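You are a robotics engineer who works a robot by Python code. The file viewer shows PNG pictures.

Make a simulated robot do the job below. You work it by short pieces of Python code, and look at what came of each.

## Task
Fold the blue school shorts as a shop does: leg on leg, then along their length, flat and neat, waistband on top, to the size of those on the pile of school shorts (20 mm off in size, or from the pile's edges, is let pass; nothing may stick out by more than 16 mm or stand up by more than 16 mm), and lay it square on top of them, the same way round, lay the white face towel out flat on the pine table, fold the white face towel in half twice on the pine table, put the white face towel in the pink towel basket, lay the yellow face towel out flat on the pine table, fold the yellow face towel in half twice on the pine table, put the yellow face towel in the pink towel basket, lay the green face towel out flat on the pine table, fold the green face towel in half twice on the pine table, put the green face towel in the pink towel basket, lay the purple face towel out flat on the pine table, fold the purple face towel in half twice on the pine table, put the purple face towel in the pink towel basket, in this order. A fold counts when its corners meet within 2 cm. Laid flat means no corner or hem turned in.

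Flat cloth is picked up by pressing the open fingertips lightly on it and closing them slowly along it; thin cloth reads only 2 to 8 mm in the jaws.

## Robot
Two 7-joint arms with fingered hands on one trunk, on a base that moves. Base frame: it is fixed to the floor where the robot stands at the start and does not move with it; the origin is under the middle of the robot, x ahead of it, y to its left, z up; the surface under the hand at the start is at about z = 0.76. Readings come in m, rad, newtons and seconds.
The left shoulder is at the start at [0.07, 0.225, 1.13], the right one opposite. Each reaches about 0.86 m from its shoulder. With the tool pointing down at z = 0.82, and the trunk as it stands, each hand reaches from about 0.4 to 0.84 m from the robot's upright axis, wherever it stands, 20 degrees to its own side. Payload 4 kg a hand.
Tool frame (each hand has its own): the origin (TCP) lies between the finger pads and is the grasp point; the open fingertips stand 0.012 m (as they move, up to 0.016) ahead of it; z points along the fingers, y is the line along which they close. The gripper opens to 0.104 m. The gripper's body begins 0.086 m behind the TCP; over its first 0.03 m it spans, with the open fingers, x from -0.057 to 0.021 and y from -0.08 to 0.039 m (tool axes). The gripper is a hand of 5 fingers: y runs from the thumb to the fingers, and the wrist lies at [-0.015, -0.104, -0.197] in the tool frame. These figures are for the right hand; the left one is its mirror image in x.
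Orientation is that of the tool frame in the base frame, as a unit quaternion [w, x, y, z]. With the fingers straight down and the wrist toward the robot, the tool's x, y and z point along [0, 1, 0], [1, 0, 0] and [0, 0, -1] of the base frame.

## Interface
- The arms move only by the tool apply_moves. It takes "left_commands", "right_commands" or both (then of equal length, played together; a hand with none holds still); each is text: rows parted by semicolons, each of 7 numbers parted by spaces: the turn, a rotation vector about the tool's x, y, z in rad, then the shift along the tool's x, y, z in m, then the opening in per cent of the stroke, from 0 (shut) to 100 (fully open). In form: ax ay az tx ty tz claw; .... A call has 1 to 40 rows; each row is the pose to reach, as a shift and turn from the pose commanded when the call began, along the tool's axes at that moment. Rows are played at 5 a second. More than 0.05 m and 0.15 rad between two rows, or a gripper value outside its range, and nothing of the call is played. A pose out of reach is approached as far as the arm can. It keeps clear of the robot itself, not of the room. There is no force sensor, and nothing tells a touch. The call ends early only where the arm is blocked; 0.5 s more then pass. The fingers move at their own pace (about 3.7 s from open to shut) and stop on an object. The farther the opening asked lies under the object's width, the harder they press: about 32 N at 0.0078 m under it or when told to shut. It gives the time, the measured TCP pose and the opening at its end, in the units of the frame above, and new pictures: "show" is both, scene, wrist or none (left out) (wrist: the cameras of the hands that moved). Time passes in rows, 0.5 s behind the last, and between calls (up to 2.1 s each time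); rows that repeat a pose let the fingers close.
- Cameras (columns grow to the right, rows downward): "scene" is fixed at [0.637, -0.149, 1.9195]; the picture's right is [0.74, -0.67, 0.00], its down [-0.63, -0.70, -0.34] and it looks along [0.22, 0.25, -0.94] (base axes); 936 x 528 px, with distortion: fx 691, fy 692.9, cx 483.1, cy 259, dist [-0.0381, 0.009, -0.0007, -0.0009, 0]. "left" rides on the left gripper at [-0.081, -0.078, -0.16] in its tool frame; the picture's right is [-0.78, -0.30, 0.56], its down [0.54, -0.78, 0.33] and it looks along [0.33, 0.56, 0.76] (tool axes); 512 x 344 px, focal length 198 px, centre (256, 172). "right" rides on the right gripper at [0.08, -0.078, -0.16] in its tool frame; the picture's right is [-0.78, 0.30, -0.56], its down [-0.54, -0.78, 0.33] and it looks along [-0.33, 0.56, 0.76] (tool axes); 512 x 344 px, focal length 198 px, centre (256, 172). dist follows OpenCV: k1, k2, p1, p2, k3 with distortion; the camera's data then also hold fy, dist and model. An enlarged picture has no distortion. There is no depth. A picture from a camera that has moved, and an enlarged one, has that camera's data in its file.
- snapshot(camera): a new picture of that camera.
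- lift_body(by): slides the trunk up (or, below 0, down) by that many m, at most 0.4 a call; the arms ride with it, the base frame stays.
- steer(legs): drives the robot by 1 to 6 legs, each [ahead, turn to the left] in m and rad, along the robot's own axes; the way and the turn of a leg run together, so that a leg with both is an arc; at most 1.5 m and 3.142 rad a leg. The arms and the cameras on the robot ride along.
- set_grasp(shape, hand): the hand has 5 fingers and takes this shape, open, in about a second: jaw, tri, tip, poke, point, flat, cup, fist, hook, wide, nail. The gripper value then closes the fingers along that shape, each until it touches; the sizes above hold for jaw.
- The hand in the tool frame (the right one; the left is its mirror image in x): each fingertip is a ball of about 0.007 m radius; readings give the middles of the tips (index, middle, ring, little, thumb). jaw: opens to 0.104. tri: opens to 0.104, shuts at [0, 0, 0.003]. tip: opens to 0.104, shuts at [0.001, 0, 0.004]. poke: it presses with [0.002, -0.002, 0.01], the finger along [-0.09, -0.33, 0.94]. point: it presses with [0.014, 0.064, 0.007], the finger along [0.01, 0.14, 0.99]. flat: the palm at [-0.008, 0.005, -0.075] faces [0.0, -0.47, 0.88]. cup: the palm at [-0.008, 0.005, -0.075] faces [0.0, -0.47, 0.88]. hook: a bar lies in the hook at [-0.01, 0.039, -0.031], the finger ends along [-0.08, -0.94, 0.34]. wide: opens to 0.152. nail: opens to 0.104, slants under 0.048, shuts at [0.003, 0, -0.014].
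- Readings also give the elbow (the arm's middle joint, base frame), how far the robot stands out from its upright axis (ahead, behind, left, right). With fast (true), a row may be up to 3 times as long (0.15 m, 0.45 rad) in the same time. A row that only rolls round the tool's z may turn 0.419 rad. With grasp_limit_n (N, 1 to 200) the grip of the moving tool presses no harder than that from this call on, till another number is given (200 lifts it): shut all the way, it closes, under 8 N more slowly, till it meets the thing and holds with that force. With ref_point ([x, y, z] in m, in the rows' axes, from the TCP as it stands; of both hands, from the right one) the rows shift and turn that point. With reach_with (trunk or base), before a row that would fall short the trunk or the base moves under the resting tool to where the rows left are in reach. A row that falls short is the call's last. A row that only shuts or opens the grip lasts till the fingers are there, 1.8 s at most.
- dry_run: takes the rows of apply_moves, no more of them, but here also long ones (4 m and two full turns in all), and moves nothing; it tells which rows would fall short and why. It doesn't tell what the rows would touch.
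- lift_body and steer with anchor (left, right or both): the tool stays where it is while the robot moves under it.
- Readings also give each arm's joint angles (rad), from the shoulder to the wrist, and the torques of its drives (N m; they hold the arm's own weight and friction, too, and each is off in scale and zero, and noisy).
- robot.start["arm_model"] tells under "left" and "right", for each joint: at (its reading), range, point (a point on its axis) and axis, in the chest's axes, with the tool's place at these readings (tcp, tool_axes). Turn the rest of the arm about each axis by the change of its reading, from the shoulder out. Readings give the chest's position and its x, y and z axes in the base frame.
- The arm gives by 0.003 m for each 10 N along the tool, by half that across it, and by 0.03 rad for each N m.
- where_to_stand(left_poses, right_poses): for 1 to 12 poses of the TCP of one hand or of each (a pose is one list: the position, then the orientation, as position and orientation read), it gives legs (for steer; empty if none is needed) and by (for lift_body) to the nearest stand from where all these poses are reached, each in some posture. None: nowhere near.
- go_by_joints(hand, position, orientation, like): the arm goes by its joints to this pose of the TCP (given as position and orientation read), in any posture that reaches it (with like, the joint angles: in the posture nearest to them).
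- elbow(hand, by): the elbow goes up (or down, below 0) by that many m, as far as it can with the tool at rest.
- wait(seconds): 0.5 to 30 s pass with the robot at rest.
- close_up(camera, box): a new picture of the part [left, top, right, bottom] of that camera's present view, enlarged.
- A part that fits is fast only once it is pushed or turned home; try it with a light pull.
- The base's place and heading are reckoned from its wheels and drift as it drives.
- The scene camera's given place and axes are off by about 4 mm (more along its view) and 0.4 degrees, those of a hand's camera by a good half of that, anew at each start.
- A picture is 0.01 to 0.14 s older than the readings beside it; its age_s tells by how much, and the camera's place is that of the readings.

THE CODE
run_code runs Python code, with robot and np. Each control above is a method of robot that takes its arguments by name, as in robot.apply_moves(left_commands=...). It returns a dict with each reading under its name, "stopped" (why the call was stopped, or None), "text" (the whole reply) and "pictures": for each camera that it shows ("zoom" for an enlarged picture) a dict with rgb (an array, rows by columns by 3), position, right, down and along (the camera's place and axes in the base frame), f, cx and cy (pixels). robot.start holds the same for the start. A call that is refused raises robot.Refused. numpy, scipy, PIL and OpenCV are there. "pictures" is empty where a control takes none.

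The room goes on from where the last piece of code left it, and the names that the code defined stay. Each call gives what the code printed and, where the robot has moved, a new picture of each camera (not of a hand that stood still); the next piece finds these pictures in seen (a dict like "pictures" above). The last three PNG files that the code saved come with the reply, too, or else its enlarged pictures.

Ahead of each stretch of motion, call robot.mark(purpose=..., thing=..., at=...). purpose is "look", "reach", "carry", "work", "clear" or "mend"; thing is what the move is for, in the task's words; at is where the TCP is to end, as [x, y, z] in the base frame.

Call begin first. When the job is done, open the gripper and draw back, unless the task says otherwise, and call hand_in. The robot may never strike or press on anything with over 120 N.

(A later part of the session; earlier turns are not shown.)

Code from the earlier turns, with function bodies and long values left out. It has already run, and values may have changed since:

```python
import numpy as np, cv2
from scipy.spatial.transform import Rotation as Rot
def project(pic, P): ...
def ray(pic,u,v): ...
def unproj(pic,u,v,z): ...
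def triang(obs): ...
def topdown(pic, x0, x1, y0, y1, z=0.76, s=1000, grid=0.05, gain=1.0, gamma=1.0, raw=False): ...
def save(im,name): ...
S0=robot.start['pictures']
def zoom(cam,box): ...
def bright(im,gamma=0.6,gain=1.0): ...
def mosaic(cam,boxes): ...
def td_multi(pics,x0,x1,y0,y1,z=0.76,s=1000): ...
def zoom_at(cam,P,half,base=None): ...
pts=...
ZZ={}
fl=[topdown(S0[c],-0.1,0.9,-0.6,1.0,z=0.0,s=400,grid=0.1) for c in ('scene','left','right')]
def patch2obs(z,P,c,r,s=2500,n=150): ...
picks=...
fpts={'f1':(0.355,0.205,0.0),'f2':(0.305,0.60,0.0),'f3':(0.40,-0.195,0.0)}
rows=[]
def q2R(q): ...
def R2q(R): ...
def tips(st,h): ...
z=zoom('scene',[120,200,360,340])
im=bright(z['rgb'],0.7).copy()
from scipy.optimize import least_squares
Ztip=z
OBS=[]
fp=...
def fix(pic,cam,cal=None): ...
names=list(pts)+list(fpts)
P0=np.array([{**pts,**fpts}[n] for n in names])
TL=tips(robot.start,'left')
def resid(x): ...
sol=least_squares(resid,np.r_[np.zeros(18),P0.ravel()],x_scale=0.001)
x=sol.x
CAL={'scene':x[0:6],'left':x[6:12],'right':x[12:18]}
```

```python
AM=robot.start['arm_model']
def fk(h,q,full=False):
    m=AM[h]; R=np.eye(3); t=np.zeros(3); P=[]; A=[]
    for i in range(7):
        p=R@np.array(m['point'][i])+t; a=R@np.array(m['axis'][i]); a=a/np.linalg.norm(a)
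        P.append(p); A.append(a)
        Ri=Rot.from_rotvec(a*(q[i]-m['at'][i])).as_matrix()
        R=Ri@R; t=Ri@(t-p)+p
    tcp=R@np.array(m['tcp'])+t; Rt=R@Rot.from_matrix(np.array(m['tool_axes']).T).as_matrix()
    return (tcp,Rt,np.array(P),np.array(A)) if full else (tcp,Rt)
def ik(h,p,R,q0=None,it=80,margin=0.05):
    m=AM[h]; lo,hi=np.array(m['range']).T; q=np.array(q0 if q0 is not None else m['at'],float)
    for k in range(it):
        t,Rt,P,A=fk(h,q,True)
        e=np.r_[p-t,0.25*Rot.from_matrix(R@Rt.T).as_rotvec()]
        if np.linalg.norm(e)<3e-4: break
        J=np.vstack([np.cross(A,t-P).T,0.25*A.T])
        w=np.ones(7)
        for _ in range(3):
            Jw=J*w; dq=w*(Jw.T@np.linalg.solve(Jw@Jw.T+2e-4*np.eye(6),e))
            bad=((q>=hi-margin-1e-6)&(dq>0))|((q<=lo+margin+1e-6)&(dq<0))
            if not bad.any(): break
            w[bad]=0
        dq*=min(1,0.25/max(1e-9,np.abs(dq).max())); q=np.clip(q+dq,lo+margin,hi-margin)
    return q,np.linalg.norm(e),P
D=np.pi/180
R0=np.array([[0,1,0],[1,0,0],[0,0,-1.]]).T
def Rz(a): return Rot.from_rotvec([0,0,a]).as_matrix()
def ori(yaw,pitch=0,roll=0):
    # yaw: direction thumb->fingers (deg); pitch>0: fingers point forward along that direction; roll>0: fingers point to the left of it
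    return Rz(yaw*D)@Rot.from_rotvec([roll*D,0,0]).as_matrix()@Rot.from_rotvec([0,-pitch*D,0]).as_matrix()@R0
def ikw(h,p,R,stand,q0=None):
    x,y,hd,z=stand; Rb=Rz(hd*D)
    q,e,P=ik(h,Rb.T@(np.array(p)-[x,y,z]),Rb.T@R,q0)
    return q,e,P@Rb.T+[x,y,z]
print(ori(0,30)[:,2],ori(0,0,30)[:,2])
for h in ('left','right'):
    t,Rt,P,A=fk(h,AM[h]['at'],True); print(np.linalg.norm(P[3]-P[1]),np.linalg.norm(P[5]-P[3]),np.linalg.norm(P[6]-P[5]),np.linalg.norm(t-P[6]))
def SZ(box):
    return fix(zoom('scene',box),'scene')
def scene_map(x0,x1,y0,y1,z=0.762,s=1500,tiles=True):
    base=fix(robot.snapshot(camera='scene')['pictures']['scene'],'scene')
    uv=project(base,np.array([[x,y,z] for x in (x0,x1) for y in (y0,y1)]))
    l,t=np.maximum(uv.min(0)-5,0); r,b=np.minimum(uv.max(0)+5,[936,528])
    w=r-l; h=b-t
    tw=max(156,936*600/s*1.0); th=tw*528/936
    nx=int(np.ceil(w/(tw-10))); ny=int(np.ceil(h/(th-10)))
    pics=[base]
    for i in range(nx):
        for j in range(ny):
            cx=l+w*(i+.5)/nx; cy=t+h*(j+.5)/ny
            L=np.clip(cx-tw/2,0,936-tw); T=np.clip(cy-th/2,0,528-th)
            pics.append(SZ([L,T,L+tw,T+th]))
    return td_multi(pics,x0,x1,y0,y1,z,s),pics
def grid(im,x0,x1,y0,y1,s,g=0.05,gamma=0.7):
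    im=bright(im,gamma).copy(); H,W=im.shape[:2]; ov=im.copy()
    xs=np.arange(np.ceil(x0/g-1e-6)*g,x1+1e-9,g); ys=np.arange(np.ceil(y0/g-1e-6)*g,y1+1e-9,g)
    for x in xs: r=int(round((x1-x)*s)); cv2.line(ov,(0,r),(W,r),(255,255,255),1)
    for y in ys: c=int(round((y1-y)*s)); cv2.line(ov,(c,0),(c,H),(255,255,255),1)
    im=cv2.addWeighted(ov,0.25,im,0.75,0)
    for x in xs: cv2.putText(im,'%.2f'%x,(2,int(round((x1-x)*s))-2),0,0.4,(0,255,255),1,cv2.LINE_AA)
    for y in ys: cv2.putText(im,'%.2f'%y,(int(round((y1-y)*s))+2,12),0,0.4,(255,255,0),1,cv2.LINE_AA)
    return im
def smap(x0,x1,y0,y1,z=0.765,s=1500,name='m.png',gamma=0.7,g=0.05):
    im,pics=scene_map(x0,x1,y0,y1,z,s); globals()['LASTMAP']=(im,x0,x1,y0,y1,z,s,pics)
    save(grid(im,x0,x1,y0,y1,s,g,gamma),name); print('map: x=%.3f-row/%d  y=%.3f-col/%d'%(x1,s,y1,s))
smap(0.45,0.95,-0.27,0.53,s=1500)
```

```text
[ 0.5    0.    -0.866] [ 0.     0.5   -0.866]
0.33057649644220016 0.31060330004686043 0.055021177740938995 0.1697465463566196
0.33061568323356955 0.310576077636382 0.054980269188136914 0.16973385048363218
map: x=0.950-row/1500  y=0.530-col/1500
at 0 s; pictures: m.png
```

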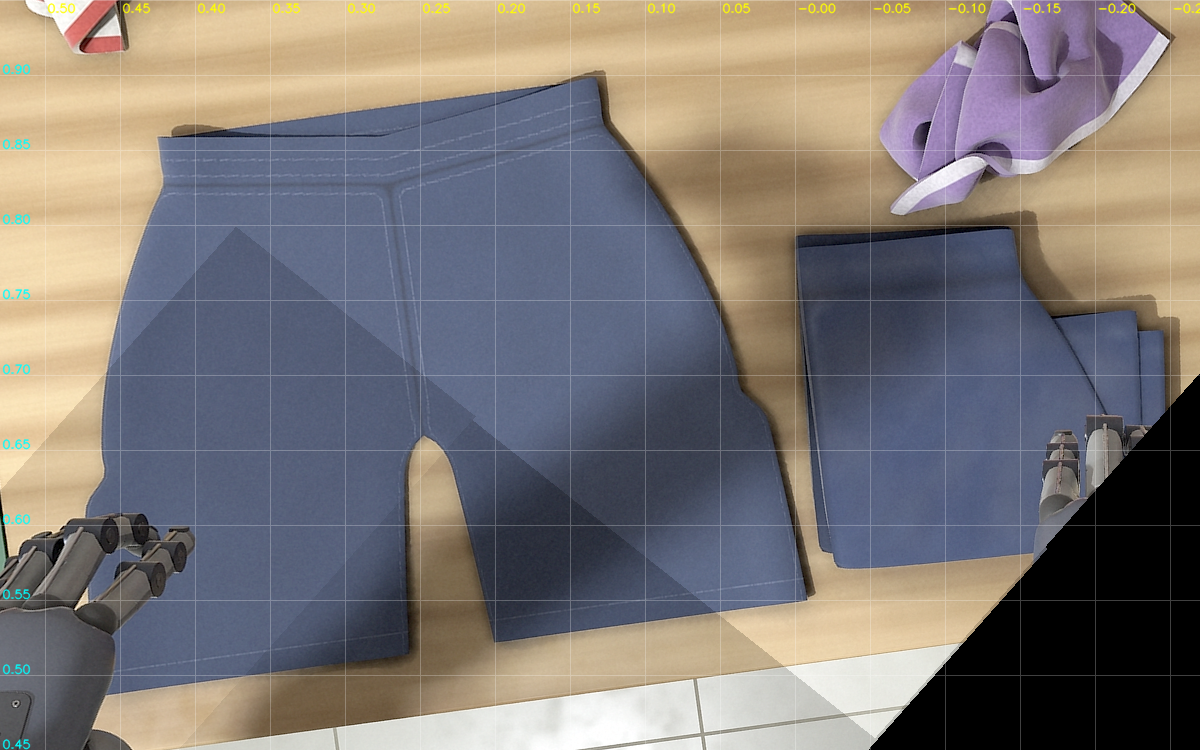

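```python
TH=7.6; U=np.array([np.cos(TH*D),np.sin(TH*D),0]); V=np.array([-np.sin(TH*D),np.cos(TH*D),0]); Zv=np.array([0,0,1.])
C=np.array([0.660,0.2476,0])
def sp(u,v,z): return C+u*U+v*V+z*Zv
def chain(h,poses,stand):
    q=None; out=[]
    for p,R in poses:
        q,e,P=ikw(h,p,R,stand,q); lo,hi=np.array(AM[h]['range']).T
        out.append((e,np.minimum(q-lo,hi-q).min(),q,P))
    return out
def rep(h,poses,stand):
    o=chain(h,poses,stand)
    return ' '.join('%.0f/%.2f/e%.2f'%(e*1000,m,q[3]) for e,m,q,P in o)
for stand in [(0.14,0.10,10,1.13),(0.18,0.10,10,1.13),(0.18,0.18,8,1.13),(0.18,0.18,8,1.2),(0.18,0.10,20,1.13),(0.16,0.06,22,1.13),(0.2,0.25,0,1.15)]:
    print(stand)
    for yl,rl in ((-82,0),(-82,15),(-60,0),(-45,0)):
        L=[(sp(0.19,0.12,0.77),ori(yl,0,rl)),(sp(0.19,0,0.88),ori(yl,0,rl)),(sp(0.19,-0.11,0.78),ori(yl,0,rl))]
        print('  L',yl,rl,rep('left',L,stand))
    for yr in (98,75,55):
        Rr=[(sp(-0.11,0.21,0.77),ori(yr)),(sp(-0.11,0,0.95),ori(yr)),(sp(-0.11,-0.2,0.78),ori(yr))]
        print('  R',yr,rep('right',Rr,stand))
    L=[(sp(0,-0.04,0.77),ori(-10)),((0.8,-0.03,1.02),ori(-10)),((0.59,-0.06,0.79),ori(-10))]
    Rr=[(sp(0,-0.18,0.77),ori(25)),((0.82,-0.17,1.02),ori(25)),((0.6,-0.2,0.79),ori(25))]
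    print('  2L',rep('left',L,stand)); print('  2R',rep('right',Rr,stand))
```

```text
(0.14, 0.1, 10, 1.13)
  L -82 0 48/0.30/e0.33 33/0.30/e0.33 59/0.26/e0.33
  L -82 15 9/0.05/e0.08 7/0.05/e0.08 23/0.05/e0.08
  L -60 0 20/0.05/e0.08 1/0.09/e0.12 30/0.26/e0.33
  L -45 0 0/0.32/e0.35 0/0.51/e0.66 56/0.12/e0.15
  R 98 46/0.05/e1.24 52/0.05/e2.00 47/0.05/e2.11
  R 75 0/0.19/e1.25 0/0.27/e2.02 0/0.05/e2.10
  R 55 0/0.15/e1.29 0/0.43/e2.09 0/0.31/e2.21
  2L 0/0.70/e1.77 17/0.05/e0.74 0/0.09/e1.47
  2R 0/0.27/e1.91 12/0.05/e1.51 0/0.34/e2.17
(0.18, 0.1, 10, 1.13)
  L -82 0 19/0.30/e0.33 1/0.09/e0.12 29/0.05/e0.08
  L -82 15 0/0.66/e0.69 0/0.64/e0.92 0/0.34/e0.56
  L -60 0 0/0.53/e0.57 0/0.59/e0.82 0/0.26/e0.37
  L -45 0 0/0.78/e0.85 0/0.66/e1.02 0/0.37/e0.70
  R 98 12/0.05/e1.29 23/0.05/e2.06 33/0.05/e2.19
  R 75 0/0.18/e1.35 0/0.38/e2.13 0/0.05/e2.23
  R 55 0/0.13/e1.38 0/0.32/e2.19 0/0.19/e2.33
  2L 0/0.60/e1.91 0/0.05/e0.87 0/0.13/e1.58
  2R 0/0.21/e2.04 1/0.05/e1.64 0/0.23/e2.28
(0.18, 0.18, 8, 1.13)
  L -82 0 0/0.09/e0.12 5/0.05/e0.08 33/0.05/e0.08
  L -82 15 0/0.75/e0.91 0/0.58/e0.98 0/0.21/e0.46
  L -60 0 0/0.70/e0.82 0/0.53/e0.89 1/0.08/e0.12
  L -45 0 0/0.77/e1.02 0/0.58/e1.06 0/0.24/e0.60
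  R 98 0/0.05/e1.53 40/0.05/e2.24 69/0.05/e2.26
  R 75 0/0.38/e1.65 0/0.24/e2.28 13/0.05/e2.24
  R 55 0/0.21/e1.68 0/0.16/e2.36 0/0.20/e2.32
  2L 0/0.56/e1.84 50/0.05/e0.89 47/0.05/e1.39
  2R 0/0.29/e2.09 35/0.05/e1.63 0/0.05/e2.10
(0.18, 0.18, 8, 1.2)
  L -82 0 18/0.29/e0.32 2/0.09/e0.12 49/0.19/e0.33
  L -82 15 0/0.65/e0.69 0/0.56/e0.89 10/0.05/e0.08
  L -60 0 0/0.54/e0.57 0/0.51/e0.80 30/0.16/e0.29
  L -45 0 0/0.70/e0.83 0/0.57/e0.99 3/0.06/e0.12
  R 98 0/0.05/e1.39 16/0.05/e2.19 52/0.05/e2.07
  R 75 0/0.34/e1.51 0/0.25/e2.26 0/0.05/e2.06
  R 55 0/0.10/e1.54 0/0.17/e2.34 0/0.34/e2.17
  2L 0/0.68/e1.70 54/0.05/e0.89 48/0.05/e1.25
  2R 0/0.15/e1.94 29/0.05/e1.65 0/0.05/e1.97
(0.18, 0.1, 20, 1.13)
  L -82 0 49/0.30/e0.33 33/0.24/e0.33 72/0.13/e0.33
  L -82 15 10/0.05/e0.08 7/0.05/e0.08 20/0.05/e0.20
  L -60 0 20/0.05/e0.08 2/0.09/e0.12 28/0.05/e0.20
  L -45 0 0/0.30/e0.34 0/0.34/e0.65 12/0.05/e0.25
  R 98 0/0.05/e1.42 4/0.05/e2.17 36/0.05/e2.30
  R 75 0/0.38/e1.52 0/0.24/e2.27 0/0.05/e2.34
  R 55 0/0.21/e1.53 0/0.18/e2.33 0/0.08/e2.44
  2L 0/0.66/e1.76 63/0.05/e0.96 26/0.05/e1.50
  2R 0/0.17/e2.18 2/0.05/e1.76 0/0.19/e2.32
(0.16, 0.06, 22, 1.13)
  L -82 0 80/0.05/e0.08 60/0.05/e0.08 83/0.05/e0.08
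  L -82 15 41/0.30/e0.33 20/0.05/e0.08 46/0.05/e0.08
  L -60 0 50/0.05/e0.08 29/0.05/e0.08 55/0.05/e0.08
  L -45 0 28/0.30/e0.33 11/0.14/e0.17 57/0.12/e0.33
  R 98 7/0.05/e1.26 7/0.05/e2.05 26/0.05/e2.23
  R 75 0/0.32/e1.34 0/0.36/e2.15 0/0.07/e2.29
  R 55 0/0.24/e1.35 0/0.31/e2.20 0/0.13/e2.38
  2L 0/0.67/e1.68 55/0.05/e0.90 0/0.05/e1.50
  2R 0/0.18/e2.09 0/0.11/e1.74 0/0.15/e2.36
(0.2, 0.25, 0, 1.15)
  L -82 0 0/0.72/e0.91 0/0.59/e0.92 8/0.05/e0.08
  L -82 15 0/0.92/e1.24 0/0.71/e1.25 0/0.36/e0.77
  L -60 0 0/0.88/e1.18 0/0.67/e1.18 0/0.31/e0.66
  L -45 0 0/0.92/e1.31 0/0.69/e1.30 0/0.36/e0.83
  R 98 0/0.05/e1.66 20/0.05/e2.22 93/0.05/e2.21
  R 75 0/0.32/e1.78 0/0.15/e2.34 37/0.05/e2.20
  R 55 0/0.16/e1.82 0/0.08/e2.43 0/0.05/e2.21
  2L 0/0.48/e1.84 52/0.05/e0.87 80/0.05/e1.29
  2R 0/0.35/e2.02 62/0.05/e1.60 0/0.21/e1.90
at 0 s; pictures: none, as the robot has not moved
```

```python
def ik(h,p,R,q0=None,it=60,margin=0.03):
    m=AM[h]; lo,hi=np.array(m['range']).T; q=np.array(q0 if q0 is not None else m['at'],float)
    for k in range(it):
        t,Rt,P,A=fk(h,q,True)
        e=np.r_[p-t,0.25*Rot.from_matrix(R@Rt.T).as_rotvec()]
        J=np.vstack([np.cross(A,t-P).T,0.25*A.T])
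        w=np.ones(7)
        for _ in range(3):
            Jw=J*w; dq=w*(Jw.T@np.linalg.solve(Jw@Jw.T+(1e-4+0.02*np.linalg.norm(e))*np.eye(6),e))
            bad=((q>=hi-margin-1e-6)&(dq>0))|((q<=lo+margin+1e-6)&(dq<0))
            if not bad.any(): break
            w[bad]=0
        n=np.linalg.svd(J)[2][-1]
        g=np.exp(-(q-lo)/0.25)-np.exp(-(hi-q)/0.25); g[3]=0
        dn=n*np.clip(0.3*(n@g),-0.1,0.1) if k<it-12 else 0*n
        if np.linalg.norm(e)<3e-4 and np.abs(dn).max()<0.004: break
        dq=dq+dn
        dq*=min(1,0.25/max(1e-9,np.abs(dq).max())); q=np.clip(q+dq,lo+margin,hi-margin)
    return q,np.linalg.norm(e),P
for stand in [(0.18,0.10,10,1.13),(0.18,0.10,10,1.18),(0.20,0.10,8,1.15),(0.20,0.12,8,1.18),(0.19,0.06,10,1.15),(0.19,0.14,5,1.15)]:
    print(stand)
    for yl,rl in ((-82,15),(-72,10)):
        L=[(sp(0.18,0.12,0.77),ori(yl,0,rl)),(sp(0.18,0,0.88),ori(yl,0,rl)),(sp(0.18,-0.11,0.78),ori(yl,0,rl))]
        print('  L',yl,rl,rep('left',L,stand))
    for yr,pe in ((90,15),(80,15)):
        Rr=[(sp(-0.105,0.2,0.77),ori(yr)),(sp(-0.105,0,0.95),ori(yr,pe)),(sp(-0.105,-0.2,0.78),ori(yr,pe))]
        print('  R',yr,rep('right',Rr,stand))
    L=[(sp(0,-0.04,0.77),ori(-10)),((0.8,-0.03,1.02),ori(-10,15)),((0.59,-0.06,0.79),ori(-10,15))]
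    Rr=[(sp(0,-0.18,0.77),ori(25)),((0.82,-0.17,1.02),ori(25,15)),((0.6,-0.2,0.79),ori(25,15))]
    print('  2L',rep('left',L,stand)); print('  2R',rep('right',Rr,stand))
```

```text
(0.18, 0.1, 10, 1.13)
  L -82 15 0/0.76/e0.79 0/0.70/e0.99 0/0.41/e0.68
  L -72 10 0/0.77/e0.81 0/0.70/e1.00 0/0.40/e0.68
  R 90 0/0.16/e1.31 0/0.37/e2.14 8/0.03/e2.07
  R 80 0/0.20/e1.36 0/0.29/e2.22 0/0.13/e2.15
  2L 0/0.60/e1.91 0/0.18/e1.20 0/0.20/e1.68
  2R 0/0.25/e2.04 0/0.10/e1.81 0/0.10/e2.28
(0.18, 0.1, 10, 1.18)
  L -82 15 0/0.59/e0.62 0/0.68/e0.94 0/0.32/e0.47
  L -72 10 0/0.61/e0.65 0/0.67/e0.95 0/0.32/e0.48
  R 90 0/0.13/e1.21 0/0.39/e2.12 0/0.05/e1.96
  R 80 0/0.18/e1.26 0/0.31/e2.20 0/0.30/e2.04
  2L 0/0.69/e1.82 0/0.18/e1.22 0/0.22/e1.58
  2R 0/0.13/e1.95 0/0.14/e1.82 22/0.03/e2.17
(0.2, 0.1, 8, 1.15)
  L -82 15 0/0.85/e0.96 0/0.80/e1.17 0/0.52/e0.89
  L -72 10 0/0.87/e0.97 0/0.80/e1.17 0/0.52/e0.89
  R 90 0/0.12/e1.29 0/0.35/e2.17 0/0.03/e2.07
  R 80 0/0.15/e1.34 0/0.27/e2.24 0/0.26/e2.15
  2L 0/0.54/e1.98 0/0.25/e1.34 0/0.23/e1.70
  2R 0/0.18/e2.04 0/0.15/e1.87 5/0.03/e2.27
(0.2, 0.12, 8, 1.18)
  L -82 15 0/0.87/e0.92 0/0.77/e1.14 0/0.45/e0.77
  L -72 10 0/0.87/e0.93 0/0.76/e1.15 0/0.45/e0.78
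  R 90 0/0.17/e1.32 0/0.32/e2.19 0/0.03/e2.00
  R 80 0/0.20/e1.37 0/0.24/e2.27 0/0.25/e2.08
  2L 0/0.62/e1.90 0/0.19/e1.28 0/0.19/e1.57
  2R 0/0.10/e2.00 0/0.09/e1.85 16/0.03/e2.16
(0.19, 0.06, 10, 1.15)
  L -82 15 0/0.67/e0.71 0/0.77/e1.02 0/0.50/e0.76
  L -72 10 0/0.70/e0.73 0/0.77/e1.03 0/0.49/e0.76
  R 90 0/0.04/e1.10 0/0.44/e2.08 0/0.12/e2.06
  R 80 0/0.06/e1.15 0/0.36/e2.15 0/0.31/e2.14
  2L 0/0.57/e1.94 0/0.31/e1.38 0/0.32/e1.79
  2R 0/0.20/e1.98 0/0.31/e1.90 21/0.03/e2.32
(0.19, 0.14, 5, 1.15)
  L -82 15 0/0.89/e1.04 0/0.80/e1.19 0/0.50/e0.85
  L -72 10 0/0.91/e1.05 0/0.79/e1.19 0/0.49/e0.85
  R 90 0/0.18/e1.39 0/0.31/e2.17 13/0.03/e2.00
  R 80 0/0.21/e1.44 0/0.26/e2.25 0/0.04/e2.08
  2L 0/0.57/e1.94 0/0.19/e1.22 0/0.16/e1.57
  2R 0/0.22/e2.01 5/0.03/e1.75 0/0.05/e2.16
at 0 s; pictures: none, as the robot has not moved
```

```python
from scipy.interpolate import PchipInterpolator
ST=dict(robot.start); CMD={}
def sync(h,claw=None):
    CMD[h]=[np.array(ST[h+'_position']),q2R(ST[h+'_orientation']),CMD[h][2] if (claw is None and h in CMD) else (100 if claw is None else claw)]
for h in ('left','right'): sync(h)
def upd(r):
    global ST
    ST={**ST,**{k:v for k,v in r.items() if k not in('pictures',)}}; return r
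def arc_end(legs,s=(0,0,0)):
    x,y,t=s
    for a,dt in legs:
        c=a*np.sinc(dt/2/np.pi); x+=c*np.cos(t+dt/2); y+=c*np.sin(t+dt/2); t+=dt
    return np.array([x,y,t])
f=lambda p: arc_end([(0.04,p[0]),(p[1],p[2])])-[0.19,0.078,9*D]
p=least_squares(f,[0.5,0.15,-0.3]).x; legs=[[0.04,float(p[0])],[float(p[1]),float(p[2])]]; print(legs)
robot.mark(purpose='reach',thing='blue school shorts',at=[0.69,0.40,1.12])
r=upd(robot.steer(legs=legs)); print(r['text'])
for h in ('left','right'): sync(h)
```

```text
[[0.04, 0.6520388643265745], [0.16789888592544358, -0.4949592316470849]]
time_s: 4.2
left_position: [0.6879, 0.4028, 1.1202]
left_orientation: [0.0, 0.65, 0.76, 0.002]
left_finger_gap: 0.1037
left_shape: jaw
left_fingertips: [[-0.0062, 0.0577, 0.0028], [0.0113, 0.0586, 0.0043], [0.0281, 0.0604, 0.0006], [0.0431, 0.0573, -0.0194], [0.0, -0.0586, 0.0019]]
left_joint angles: [1.361, 0.737, -0.635, 1.859, 1.033, -1.957, 0.719]
left_joint torques: [15.29, 1.46, 5.36, 1.59, -0.46, 0.58, 0.05]
left_elbow: [0.437, 0.559, 1.093]
right_position: [0.7978, -0.0081, 1.1071]
right_orientation: [0.0, 0.649, 0.76, 0.0]
right_finger_gap: 0.1036
right_shape: jaw
right_fingertips: [[0.0063, 0.0578, 0.0044], [-0.0105, 0.0596, 0.0046], [-0.0283, 0.0581, 0.0007], [-0.0431, 0.0564, -0.019], [-0.0001, -0.0588, 0.0021]]
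right_joint angles: [1.532, 0.648, -0.956, 1.71, -2.084, 1.777, -2.3]
right_joint torques: [16.32, 1.03, 4.83, 1.78, -0.76, -0.58, -0.1]
right_elbow: [0.592, -0.275, 1.131]
trunk travel left (down, up): [-0.625, 0.315]
robot x, y, heading: [0.1903, 0.077, 0.157]
stands out: [0.66, 0.27, 0.52, 0.49]
chest position: [0.1884, 0.0775, 1.1299]
chest axes: [[0.9877, 0.1561, 0.0004], [-0.1561, 0.9877, -0.0004], [-0.0005, 0.0004, 1.0]]
at 4 s; pictures: scene, right, left
```

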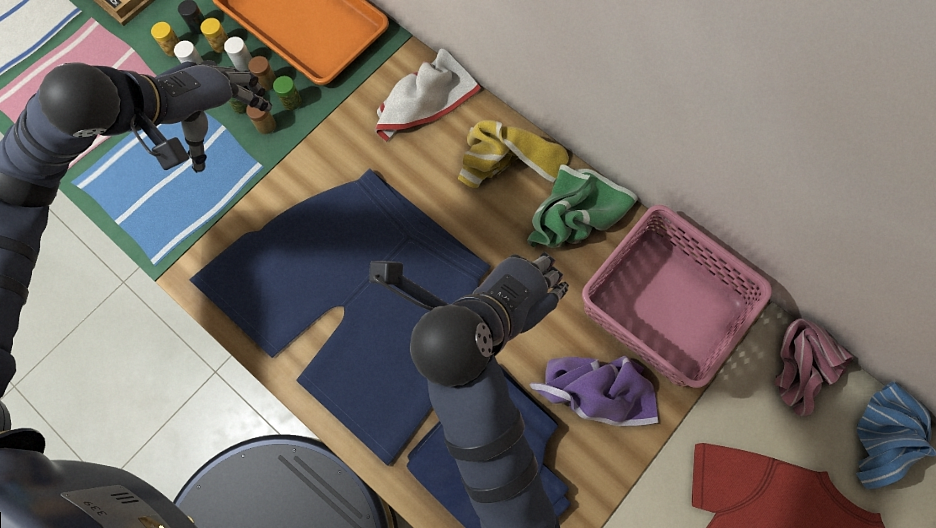

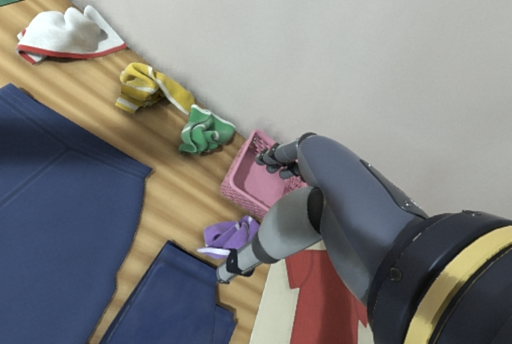

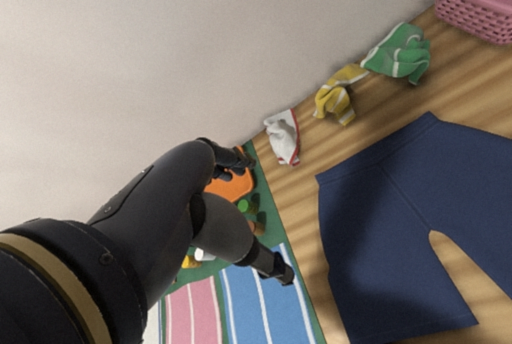

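```python
S1=dict(seen); ST1=dict(ST)
print(S1['scene']['position'])
PW={n:p for n,p in zip(names,x[18:].reshape(-1,3))} if len(np.atleast_1d(x))>18 else {n:p for n,p in zip(names,sol.x[18:].reshape(-1,3))}
PW['hemLo']=np.array([0.486,0.465,0.766])
ZZ1={}; rows=[]; nn=['hemRo','hemRi','crotch','waistR','waistL','hemLi','notch','hemLo']
for n in nn:
    P=PW[n]; row=[]
    for cam in ('scene','left','right'):
        u,v=project(S1[cam],np.array(P)); h,w=S1[cam]['rgb'].shape[:2]
        if 3<u<w-3 and 3<v<h-3:
            z=zoom_at(cam,P,80 if cam=='scene' else 45,S1[cam]); ZZ1[n,cam]=z
            im=topdown(fix(z,cam),P[0]-0.03,P[0]+0.03,P[1]-0.03,P[1]+0.03,z=P[2],s=2500,raw=True)
        else: im=np.zeros((150,150,3),np.uint8)
        im=bright(im,0.6).copy(); cv2.line(im,(75,0),(75,150),(255,0,0),1); cv2.line(im,(0,75),(150,75),(255,0,0),1)
        row.append(im)
    rows.append(np.vstack(row))
save(np.hstack(rows),'a.png')
```

```text
[ 0.637  -0.149   1.9195]
at 4 s; pictures: a.png
```

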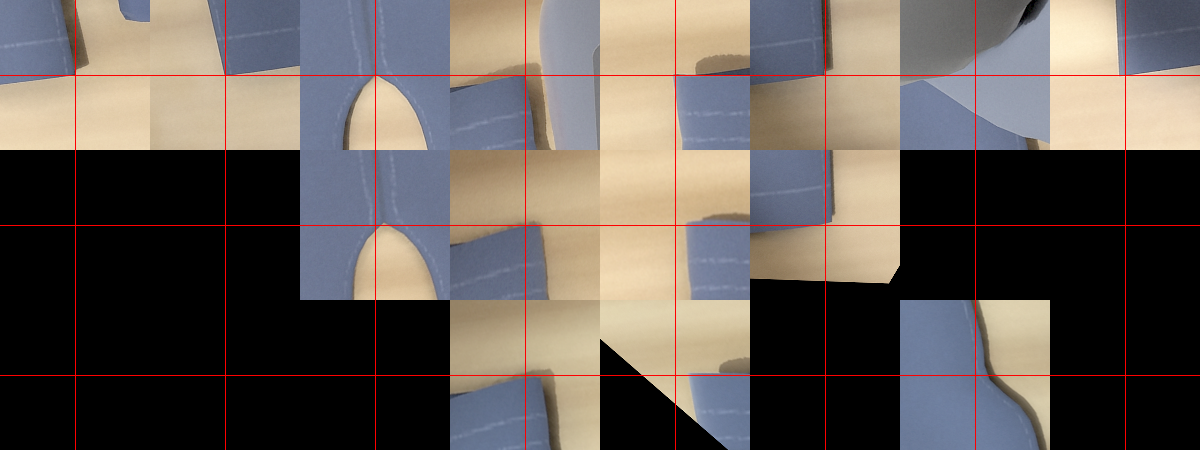

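```python
obs=[('crotch',84,73),('waistR',90,74),('waistL',86,72),('hemLi',82,72),('waistR',91,78),('waistL',89,74),('notch',88,75)]
def planar(p,P): 
    return (np.asarray(P)-[0.19,0.08,0])@Rz(p[2]).T+[0.19+p[0],0.08+p[1],0]
f=lambda p: np.concatenate([(planar(p,PW[n])-patch2obs(None,PW[n],c,r))[:2] for n,c,r in obs])
s_=least_squares(f,[0,0,0]); DRIFT=s_.x; print(DRIFT,np.abs(s_.fun).max())
_fix=fix
def fix(pic,cam,cal=None):
    p=_fix(pic,cam,cal)
    if cam=='scene':
        p['position']=planar(DRIFT,p['position'])
        for k in ('right','down','along'): p[k]=Rz(DRIFT[2])@p[k]
    return p
C=planar(DRIFT,C); TH=7.6+DRIFT[2]/D; U=np.array([np.cos(TH*D),np.sin(TH*D),0]); V=np.array([-np.sin(TH*D),np.cos(TH*D),0])
print(C,TH)
def interp(h,keys,N=None,ease=(True,True)):
    # keys: [(row,p,R,claw)], None = as before; starts from the commanded pose
    ks=[(0,*CMD[h])]
    for k in keys:
        pr=ks[-1]; ks.append((k[0],pr[1] if k[1] is None else np.array(k[1],float),pr[2] if k[2] is None else k[2],pr[3] if k[3] is None else k[3]))
    t=[k[0] for k in ks]; N=N or t[-1]
    Rm=Rot.from_matrix(np.array([k[2] for k in ks])).mean().as_matrix()
    Y=[np.r_[k[1],Rot.from_matrix(k[2]@Rm.T).as_rotvec()] for k in ks]
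    tt=list(t)
    if ease[0]: tt=[-1]+tt; Y=[Y[0]]+Y
    if ease[1]: tt=tt+[tt[-1]+1]; Y=Y+[Y[-1]]
    f=PchipInterpolator(tt,np.array(Y)); out=[]
    for i in range(1,N+1):
        y=f(min(i,t[-1])); out.append((y[:3],Rot.from_rotvec(y[3:]).as_matrix()@Rm,float(np.interp(i,t,[k[3] for k in ks]))))
    return out
def rows_txt(h,rows):
    p0,Rc,_=CMD[h]
    return '; '.join(' '.join('%.5f'%v for v in np.r_[Rot.from_matrix(Rc.T@R).as_rotvec(),Rc.T@(p-p0)])+' %.1f'%np.clip(c,0,100) for p,R,c in rows)
def steps(h,rows):
    pr=CMD[h]; a=[];b=[]
    for r in rows:
        a.append(np.linalg.norm(r[0]-pr[0])); b.append(Rot.from_matrix(pr[1].T@r[1]).magnitude()); pr=r
    return max(a),max(b)
def brief(r,hs=('left','right')):
    print('t',r.get('time_s'),'stopped:',r['stopped'])
    extra=[l for l in r['text'].split('\n') if not any(l.startswith(k) for k in ('time_s','left_','right_','trunk travel','robot x','stands out','chest '))]
    if extra: print('  ',' | '.join(extra)[:900])
    for h in hs:
        p=np.array(r[h+'_position']); e=Rot.from_matrix(CMD[h][1].T@q2R(r[h+'_orientation'])).magnitude()
        print('  ',h,p,'err mm',((p-CMD[h][0])*1000).round(1),'rot %.3f'%e,'gap %.4f'%r[h+'_finger_gap'],'q',np.round(r[h+'_joint angles'],2))
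    print('   chest z',r['chest position'][2])
def play(L=None,R=None,dry=False,quiet=False,**kw):
    rows={h:v for h,v in (('left',L),('right',R)) if v is not None}
    n=max(len(v) for v in rows.values())
    for h in rows: rows[h]=list(rows[h])+[rows[h][-1]]*(n-len(rows[h]))
    lim=3 if kw.get('fast') else 1
    for h in rows:
        a,b=steps(h,rows[h])
        if dry: print(h,'rows',n,'max step %.3f m %.3f rad'%(a,b))
        else: assert a<0.0499*lim and b<0.1499*lim,(h,a,b)
    if dry:
        idx=np.unique(np.linspace(0,n-1,min(n,40)).round().astype(int))
        r=robot.dry_run(**{h+'_commands':rows_txt(h,[v[i] for i in idx]) for h,v in rows.items()}); print(r['text'][:1500]); return r
    for i in range(0,n,40):
        part={h:v[i:i+40] for h,v in rows.items()}
        r=upd(robot.apply_moves(**{h+'_commands':rows_txt(h,v) for h,v in part.items()},**kw))
        for h,v in part.items(): CMD[h]=list(v[-1])
        if not quiet or r['stopped']: brief(r,list(rows))
        if r['stopped']:
            for h in part: sync(h)
            raise RuntimeError('stopped: %s'%r['stopped'])
    return r
def go(L=None,R=None,ease=(True,True),**kw):
    N=max(k[-1][0] for k in (L,R) if k)
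    return play(interp('left',L,N,ease) if L else None,interp('right',R,N,ease) if R else None,**kw)
def tipz(h):
    T=tips(ST,h); print('  ',h,'tips',T[[0,1,2,4]].round(4).tolist()); return T
# grasp frames for leg on leg
RL=ori(-80,0,10); RR=ori(88)
gL=sp(0.186,0.121,0); gR=sp(-0.105,0.207,0); print(gL,gR)
kL=[(22,gL+[0,0,0.815],RL,42)]
kR=[(12,[0.58,0.16,0.98],ori(50),70),(22,gR+[0,0,0.815],RR,42)]
go(kL,kR,dry=True)
```

```text
[-0.0004 -0.0017 -0.0055] 0.0010369830108847289
[0.6605 0.2433 0.    ] 7.287397228998246
[0.8296 0.3869 0.    ] [0.5301 0.4353 0.    ]
left rows 22 max step 0.023 m 0.106 rad
right rows 22 max step 0.044 m 0.088 rad
every row is in reach
left fingertips at the last pose, as now bent (base frame): [[0.835, 0.328, 0.811], [0.851, 0.33, 0.813], [0.867, 0.332, 0.82], [0.878, 0.337, 0.841], [0.82, 0.445, 0.813]]
right fingertips at the last pose, as now bent (base frame): [[0.526, 0.493, 0.812], [0.543, 0.493, 0.811], [0.56, 0.493, 0.815], [0.575, 0.49, 0.834], [0.528, 0.376, 0.813]]
at 4 s; pictures: scene
```

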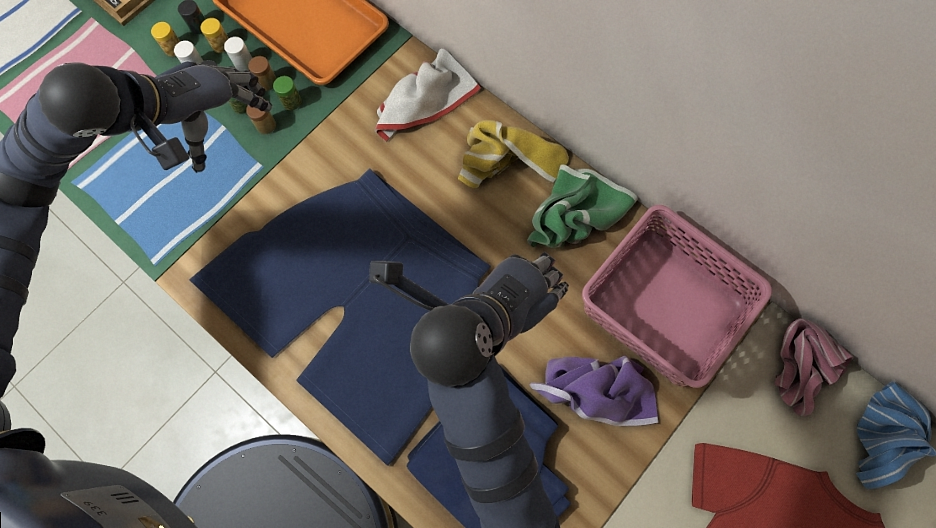

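```python
robot.mark(purpose='reach',thing='blue school shorts',at=(gL+[0,0,0.775]).tolist())
kL=[(22,gL+[0,0,0.80],RL,42)]
kR=[(12,[0.58,0.16,0.98],ori(50),68),(22,gR+[0,0,0.80],RR,42)]
r=go(kL,kR)
for h in ('left','right'): tipz(h); print(ST[h+'_fingertips'],ST[h+'_elbow'],ST[h+'_joint torques'])
```

```text
t 9.0 stopped: None
   left joints allow a turn about the tool's z of: [0.175, -1.396] | right joints allow a turn about the tool's z of: [0.524, 0.0]
   left [0.8304 0.3863 0.7997] err mm [ 0.8 -0.6 -0.3] rot 0.005 gap 0.0439 q [ 1.1   0.41 -0.82  0.74  1.51 -1.34 -1.52]
   right [0.5301 0.4347 0.7997] err mm [ 0.  -0.6 -0.3] rot 0.006 gap 0.0443 q [ 1.19 -0.28 -1.59  1.24 -2.07  0.91 -2.94]
   chest z 1.1304
   left tips [[0.8302, 0.3569, 0.7946], [0.8473, 0.3593, 0.7975], [0.8618, 0.3613, 0.8039], [0.8264, 0.4165, 0.7973]]
[[-0.0061, 0.0289, 0.0043], [0.0114, 0.0295, 0.0044], [0.0269, 0.0301, 0.0006], [0.0424, 0.032, -0.0124], [0.0009, -0.0304, 0.0024]] [0.483, 0.471, 1.004] [19.06, 2.99, 3.89, 5.05, 0.68, 0.32, 0.13]
   right tips [[0.5248, 0.4637, 0.7947], [0.5421, 0.4644, 0.7956], [0.5587, 0.4638, 0.7989], [0.5295, 0.4046, 0.7971]]
[[0.0063, 0.0288, 0.0048], [-0.011, 0.0301, 0.0039], [-0.0276, 0.0301, 0.0006], [-0.0435, 0.0307, -0.0122], [-0.0004, -0.0301, 0.0028]] [0.561, 0.021, 1.014] [13.53, -5.79, 5.45, 4.22, -0.39, -0.83, -0.09]
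at 9 s; pictures: scene, right, left
```

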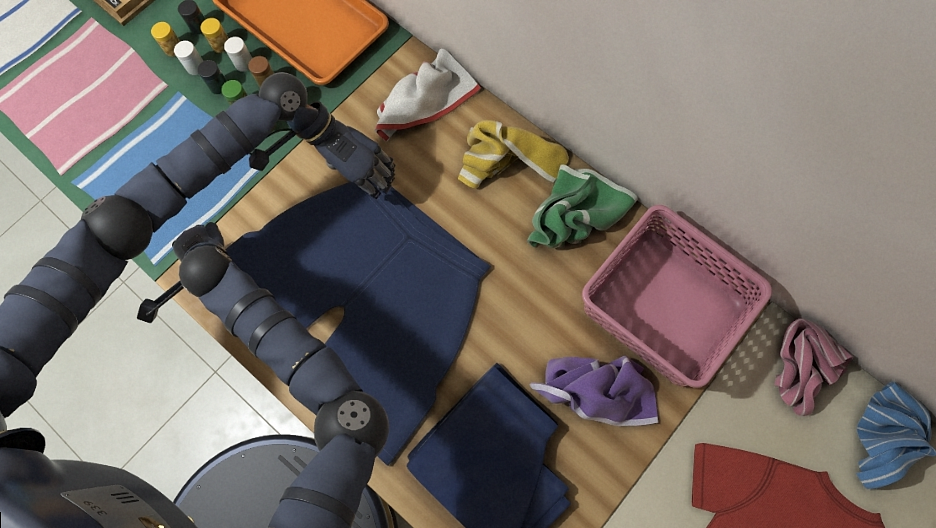

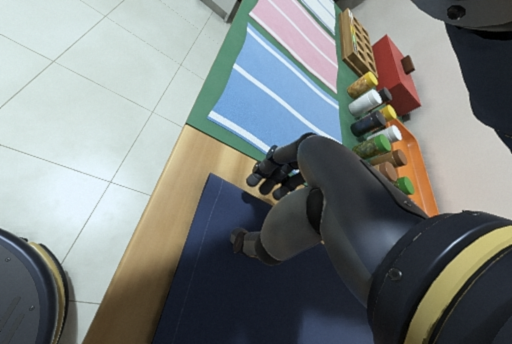

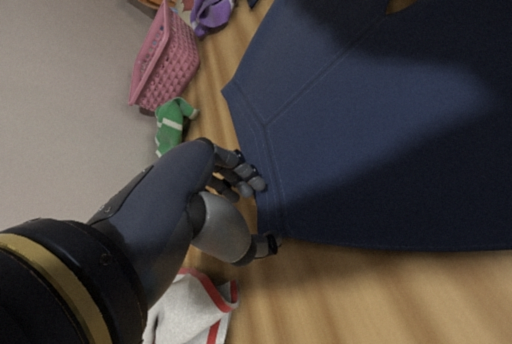

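```python
def jac(h):
    t,Rt,P,A=fk(h,ST[h+'_joint angles'],True); return np.vstack([np.cross(A,t-P).T,A.T])
RL=ori(-80,5,8); RR=ori(88,2)
r=go([(5,gL+[0,0,0.774],RL,42)],[(5,gR+[0,0,0.774],RR,42)])
for h in ('left','right'): tipz(h); print(ST[h+'_fingertips'],ST[h+'_joint torques'])
def hz(h,name=None,gamma=0.6,half=70):
    # enlarged view of the fingertips
    c=(262,215) if h=='right' else (250,215)
    z=zoom(h,[c[0]-half*1.488,c[1]-half,c[0]+half*1.488,c[1]+half]); return bright(z['rgb'],gamma)
save(np.hstack([hz('left'),hz('right')]),'a.png')
```

```text
t 10.4 stopped: None
   left joints allow a turn about the tool's z of: [0.0, -1.571] | right joints allow a turn about the tool's z of: [0.524, 0.0]
   left [0.8301 0.3858 0.7755] err mm [ 0.5 -1.1  1.5] rot 0.003 gap 0.0443 q [ 1.12  0.34 -0.77  0.51  1.57 -1.36 -1.69]
   right [0.5307 0.4345 0.7743] err mm [ 0.6 -0.8  0.3] rot 0.003 gap 0.0443 q [ 1.14 -0.27 -1.62  1.23 -2.11  0.83 -2.95]
   chest z 1.1304
   left tips [[0.8295, 0.3561, 0.7729], [0.8467, 0.3585, 0.7754], [0.8613, 0.3609, 0.7813], [0.8264, 0.4157, 0.7706]]
[[-0.0061, 0.0289, 0.0043], [0.0114, 0.0295, 0.0044], [0.0269, 0.0301, 0.0006], [0.0424, 0.032, -0.0124], [0.0009, -0.0304, 0.0024]] [17.95, 1.81, 2.55, 5.36, 0.81, 0.19, -0.03]
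   right tips [[0.5254, 0.4636, 0.7704], [0.5427, 0.4643, 0.7714], [0.5593, 0.4636, 0.7747], [0.5301, 0.4045, 0.7705]]
[[0.0063, 0.0288, 0.0048], [-0.011, 0.0301, 0.0039], [-0.0276, 0.0301, 0.0006], [-0.0435, 0.0307, -0.0122], [-0.0004, -0.0301, 0.0028]] [13.92, -7.44, 4.93, 4.03, -0.3, -0.63, -0.25]
at 10 s; pictures: scene, right, left, a.png
```

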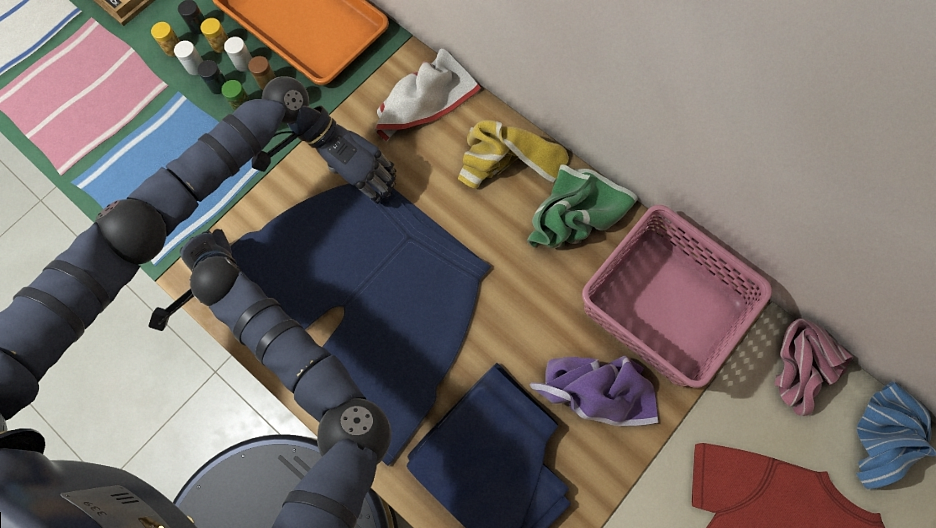

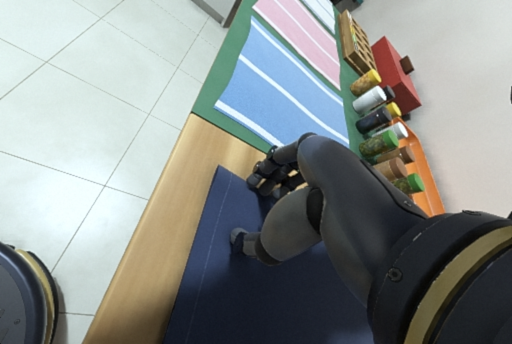

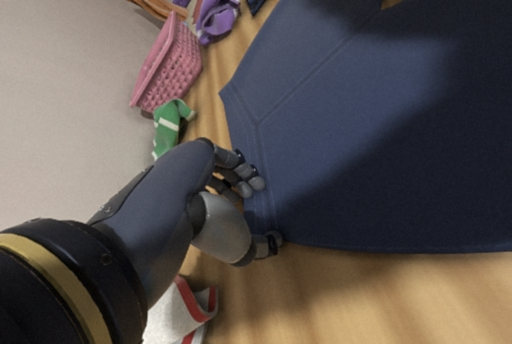

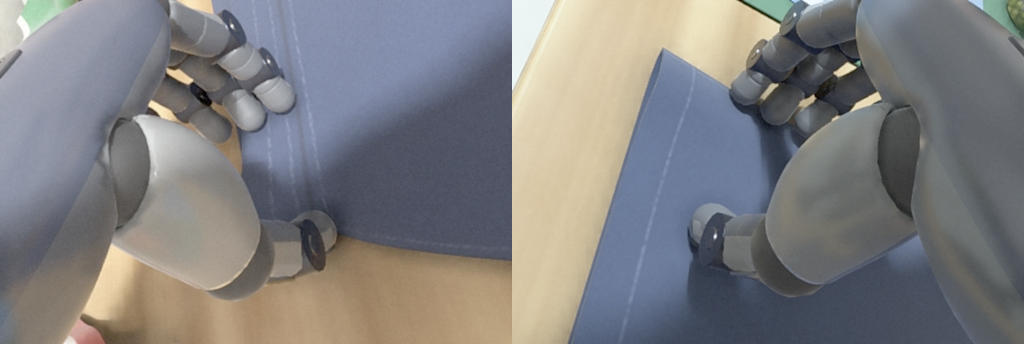

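```python
r=go([(2,gL+[0,0,0.7715],RL,42)],[(2,gR+[0,0,0.7715],RR,42)])
for h in ('left','right'): tipz(h); print(ST[h+'_fingertips'],ST[h+'_joint torques'])
save(np.hstack([hz('left'),hz('right')]),'a.png')
```

```text
t 11.0 stopped: None
   left joints allow a turn about the tool's z of: [0.0, -1.571] | right joints allow a turn about the tool's z of: [0.524, 0.0]
   left [0.83   0.3859 0.7753] err mm [ 0.4 -1.   3.8] rot 0.004 gap 0.0443 q [ 1.12  0.34 -0.77  0.51  1.57 -1.36 -1.7 ]
   right [0.5299 0.4348 0.7744] err mm [-0.2 -0.5  2.9] rot 0.006 gap 0.0429 q [ 1.14 -0.27 -1.62  1.23 -2.11  0.83 -2.95]
   chest z 1.1305
   left tips [[0.8294, 0.3562, 0.7727], [0.8466, 0.3586, 0.7752], [0.8612, 0.361, 0.7812], [0.8263, 0.4158, 0.7704]]
[[-0.0061, 0.0289, 0.0043], [0.0114, 0.0295, 0.0044], [0.0269, 0.0301, 0.0006], [0.0424, 0.032, -0.0124], [0.0009, -0.0304, 0.0024]] [15.88, 0.59, 1.83, 3.86, 0.31, 0.31, -0.16]
   right tips [[0.5246, 0.4639, 0.7704], [0.5419, 0.4646, 0.7714], [0.5585, 0.4639, 0.7748], [0.5296, 0.4056, 0.7709]]
[[0.0063, 0.0288, 0.0048], [-0.011, 0.0301, 0.0039], [-0.0276, 0.0301, 0.0006], [-0.0435, 0.0307, -0.0122], [-0.0007, -0.0293, 0.0026]] [11.37, -6.99, 3.19, 3.26, -0.35, -0.56, -0.15]
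at 11 s; pictures: scene, a.png
```

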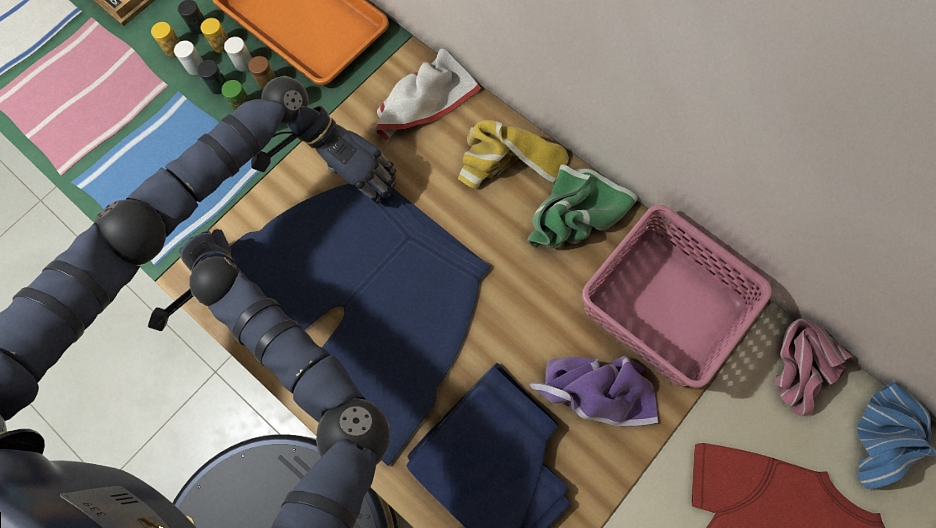

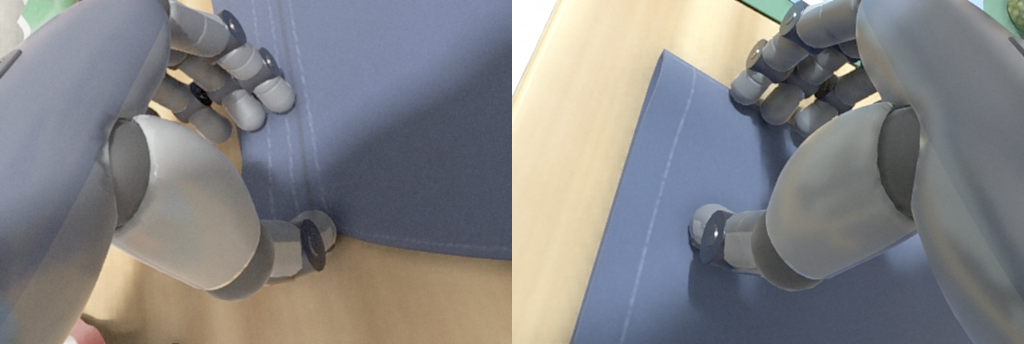

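```python
robot.mark(purpose='work',thing='blue school shorts',at=(gL-0.014*V+[0,0,0.773]).tolist())
RL=ori(-80,3,7)
gL2=gL-0.014*V; gR2=gR-0.014*V
r=go([(1,gL+[0,0,0.7725],ori(-80,4,7.5),42),(2,gL+[0,0,0.7725],RL,40),(12,gL2+[0,0,0.7725],RL,0),(14,None,None,0)],[(2,gR+[0,0,0.7722],RR,40),(12,gR2+[0,0,0.7722],RR,0),(14,None,None,0)])
for h in ('left','right'): tipz(h); print(ST[h+'_fingertips'],ST[h+'_joint torques'])
save(np.hstack([hz('left'),hz('right')]),'a.png')
```

```text
t 16.0 stopped: None
   left joints allow a turn about the tool's z of: [0.0, -1.745] | right joints allow a turn about the tool's z of: [0.698, 0.0]
   left [0.8319 0.3724 0.7745] err mm [ 0.5 -0.7  2. ] rot 0.007 gap 0.0029 q [ 1.12  0.32 -0.79  0.53  1.54 -1.35 -1.64]
   right [0.5317 0.4215 0.7732] err mm [-0.1  0.   1. ] rot 0.002 gap 0.0000 q [ 1.14 -0.22 -1.63  1.29 -2.12  0.83 -2.92]
   chest z 1.1304
   left tips [[0.8269, 0.3618, 0.7705], [0.8439, 0.3631, 0.7727], [0.8594, 0.3726, 0.7785], [0.8334, 0.3739, 0.775]]
[[-0.0072, 0.0094, 0.0036], [0.0099, 0.011, 0.0037], [0.0274, 0.0045, -0.0003], [0.0433, 0.0057, -0.0125], [0.0018, -0.0012, -0.0003]] [17.33, 1.57, 2.56, 4.85, 0.48, 0.04, -0.03]
   right tips [[0.525, 0.4254, 0.7689], [0.5449, 0.4232, 0.7699], [0.5594, 0.4205, 0.7726], [0.5327, 0.425, 0.7732]]
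[[0.0068, 0.0035, 0.0044], [-0.0131, 0.002, 0.0034], [-0.0277, -0.0001, 0.0006], [-0.0433, 0.0019, -0.0112], [-0.0009, 0.0035, 0.0001]] [12.72, -5.17, 4.42, 3.98, -0.32, -0.45, -0.23]
at 16 s; pictures: scene, right, left, a.png
```

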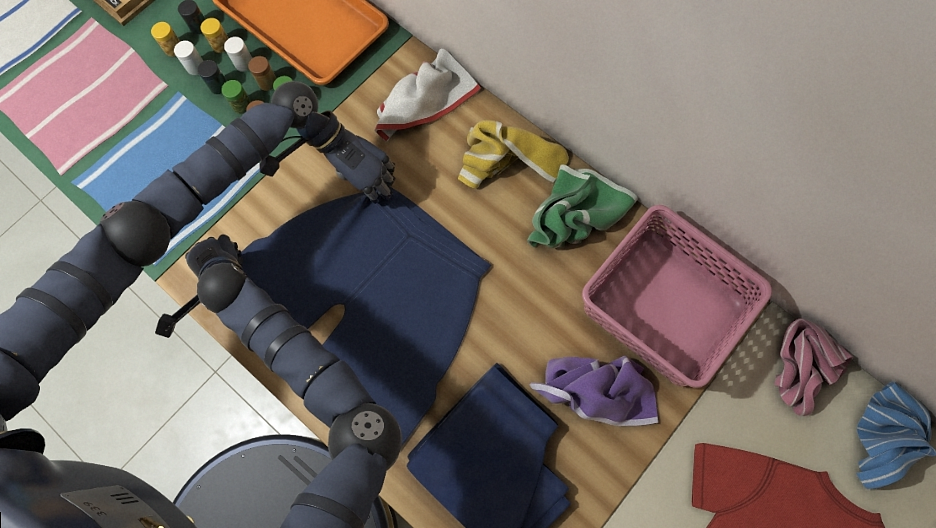

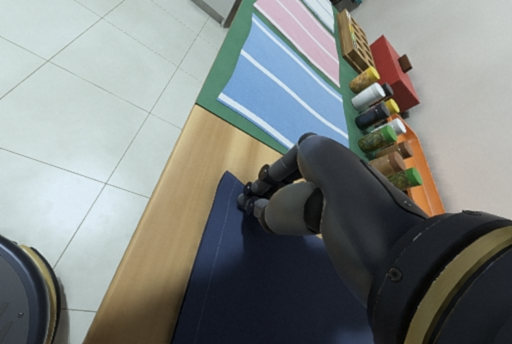

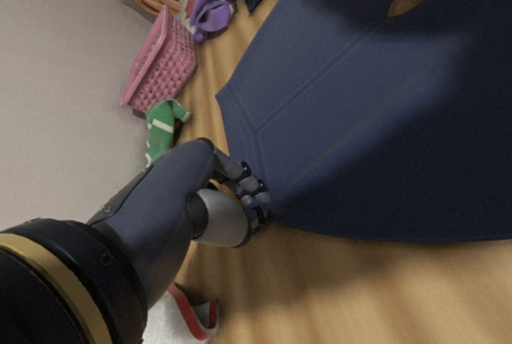

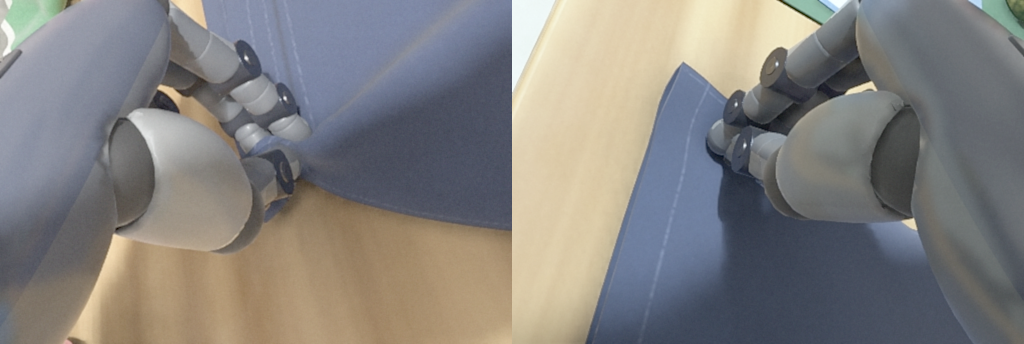

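```python
a=bright(zoom('right',[205,160,305,228])['rgb'],0.5); b=bright(zoom('left',[215,175,315,243])['rgb'],0.5)
save(np.hstack([b,a]),'a.png')
save(bright(zoom('scene',[150,190,310,320])['rgb'],0.5),'b.png')
```

```text
at 16 s; pictures: a.png, b.png
```

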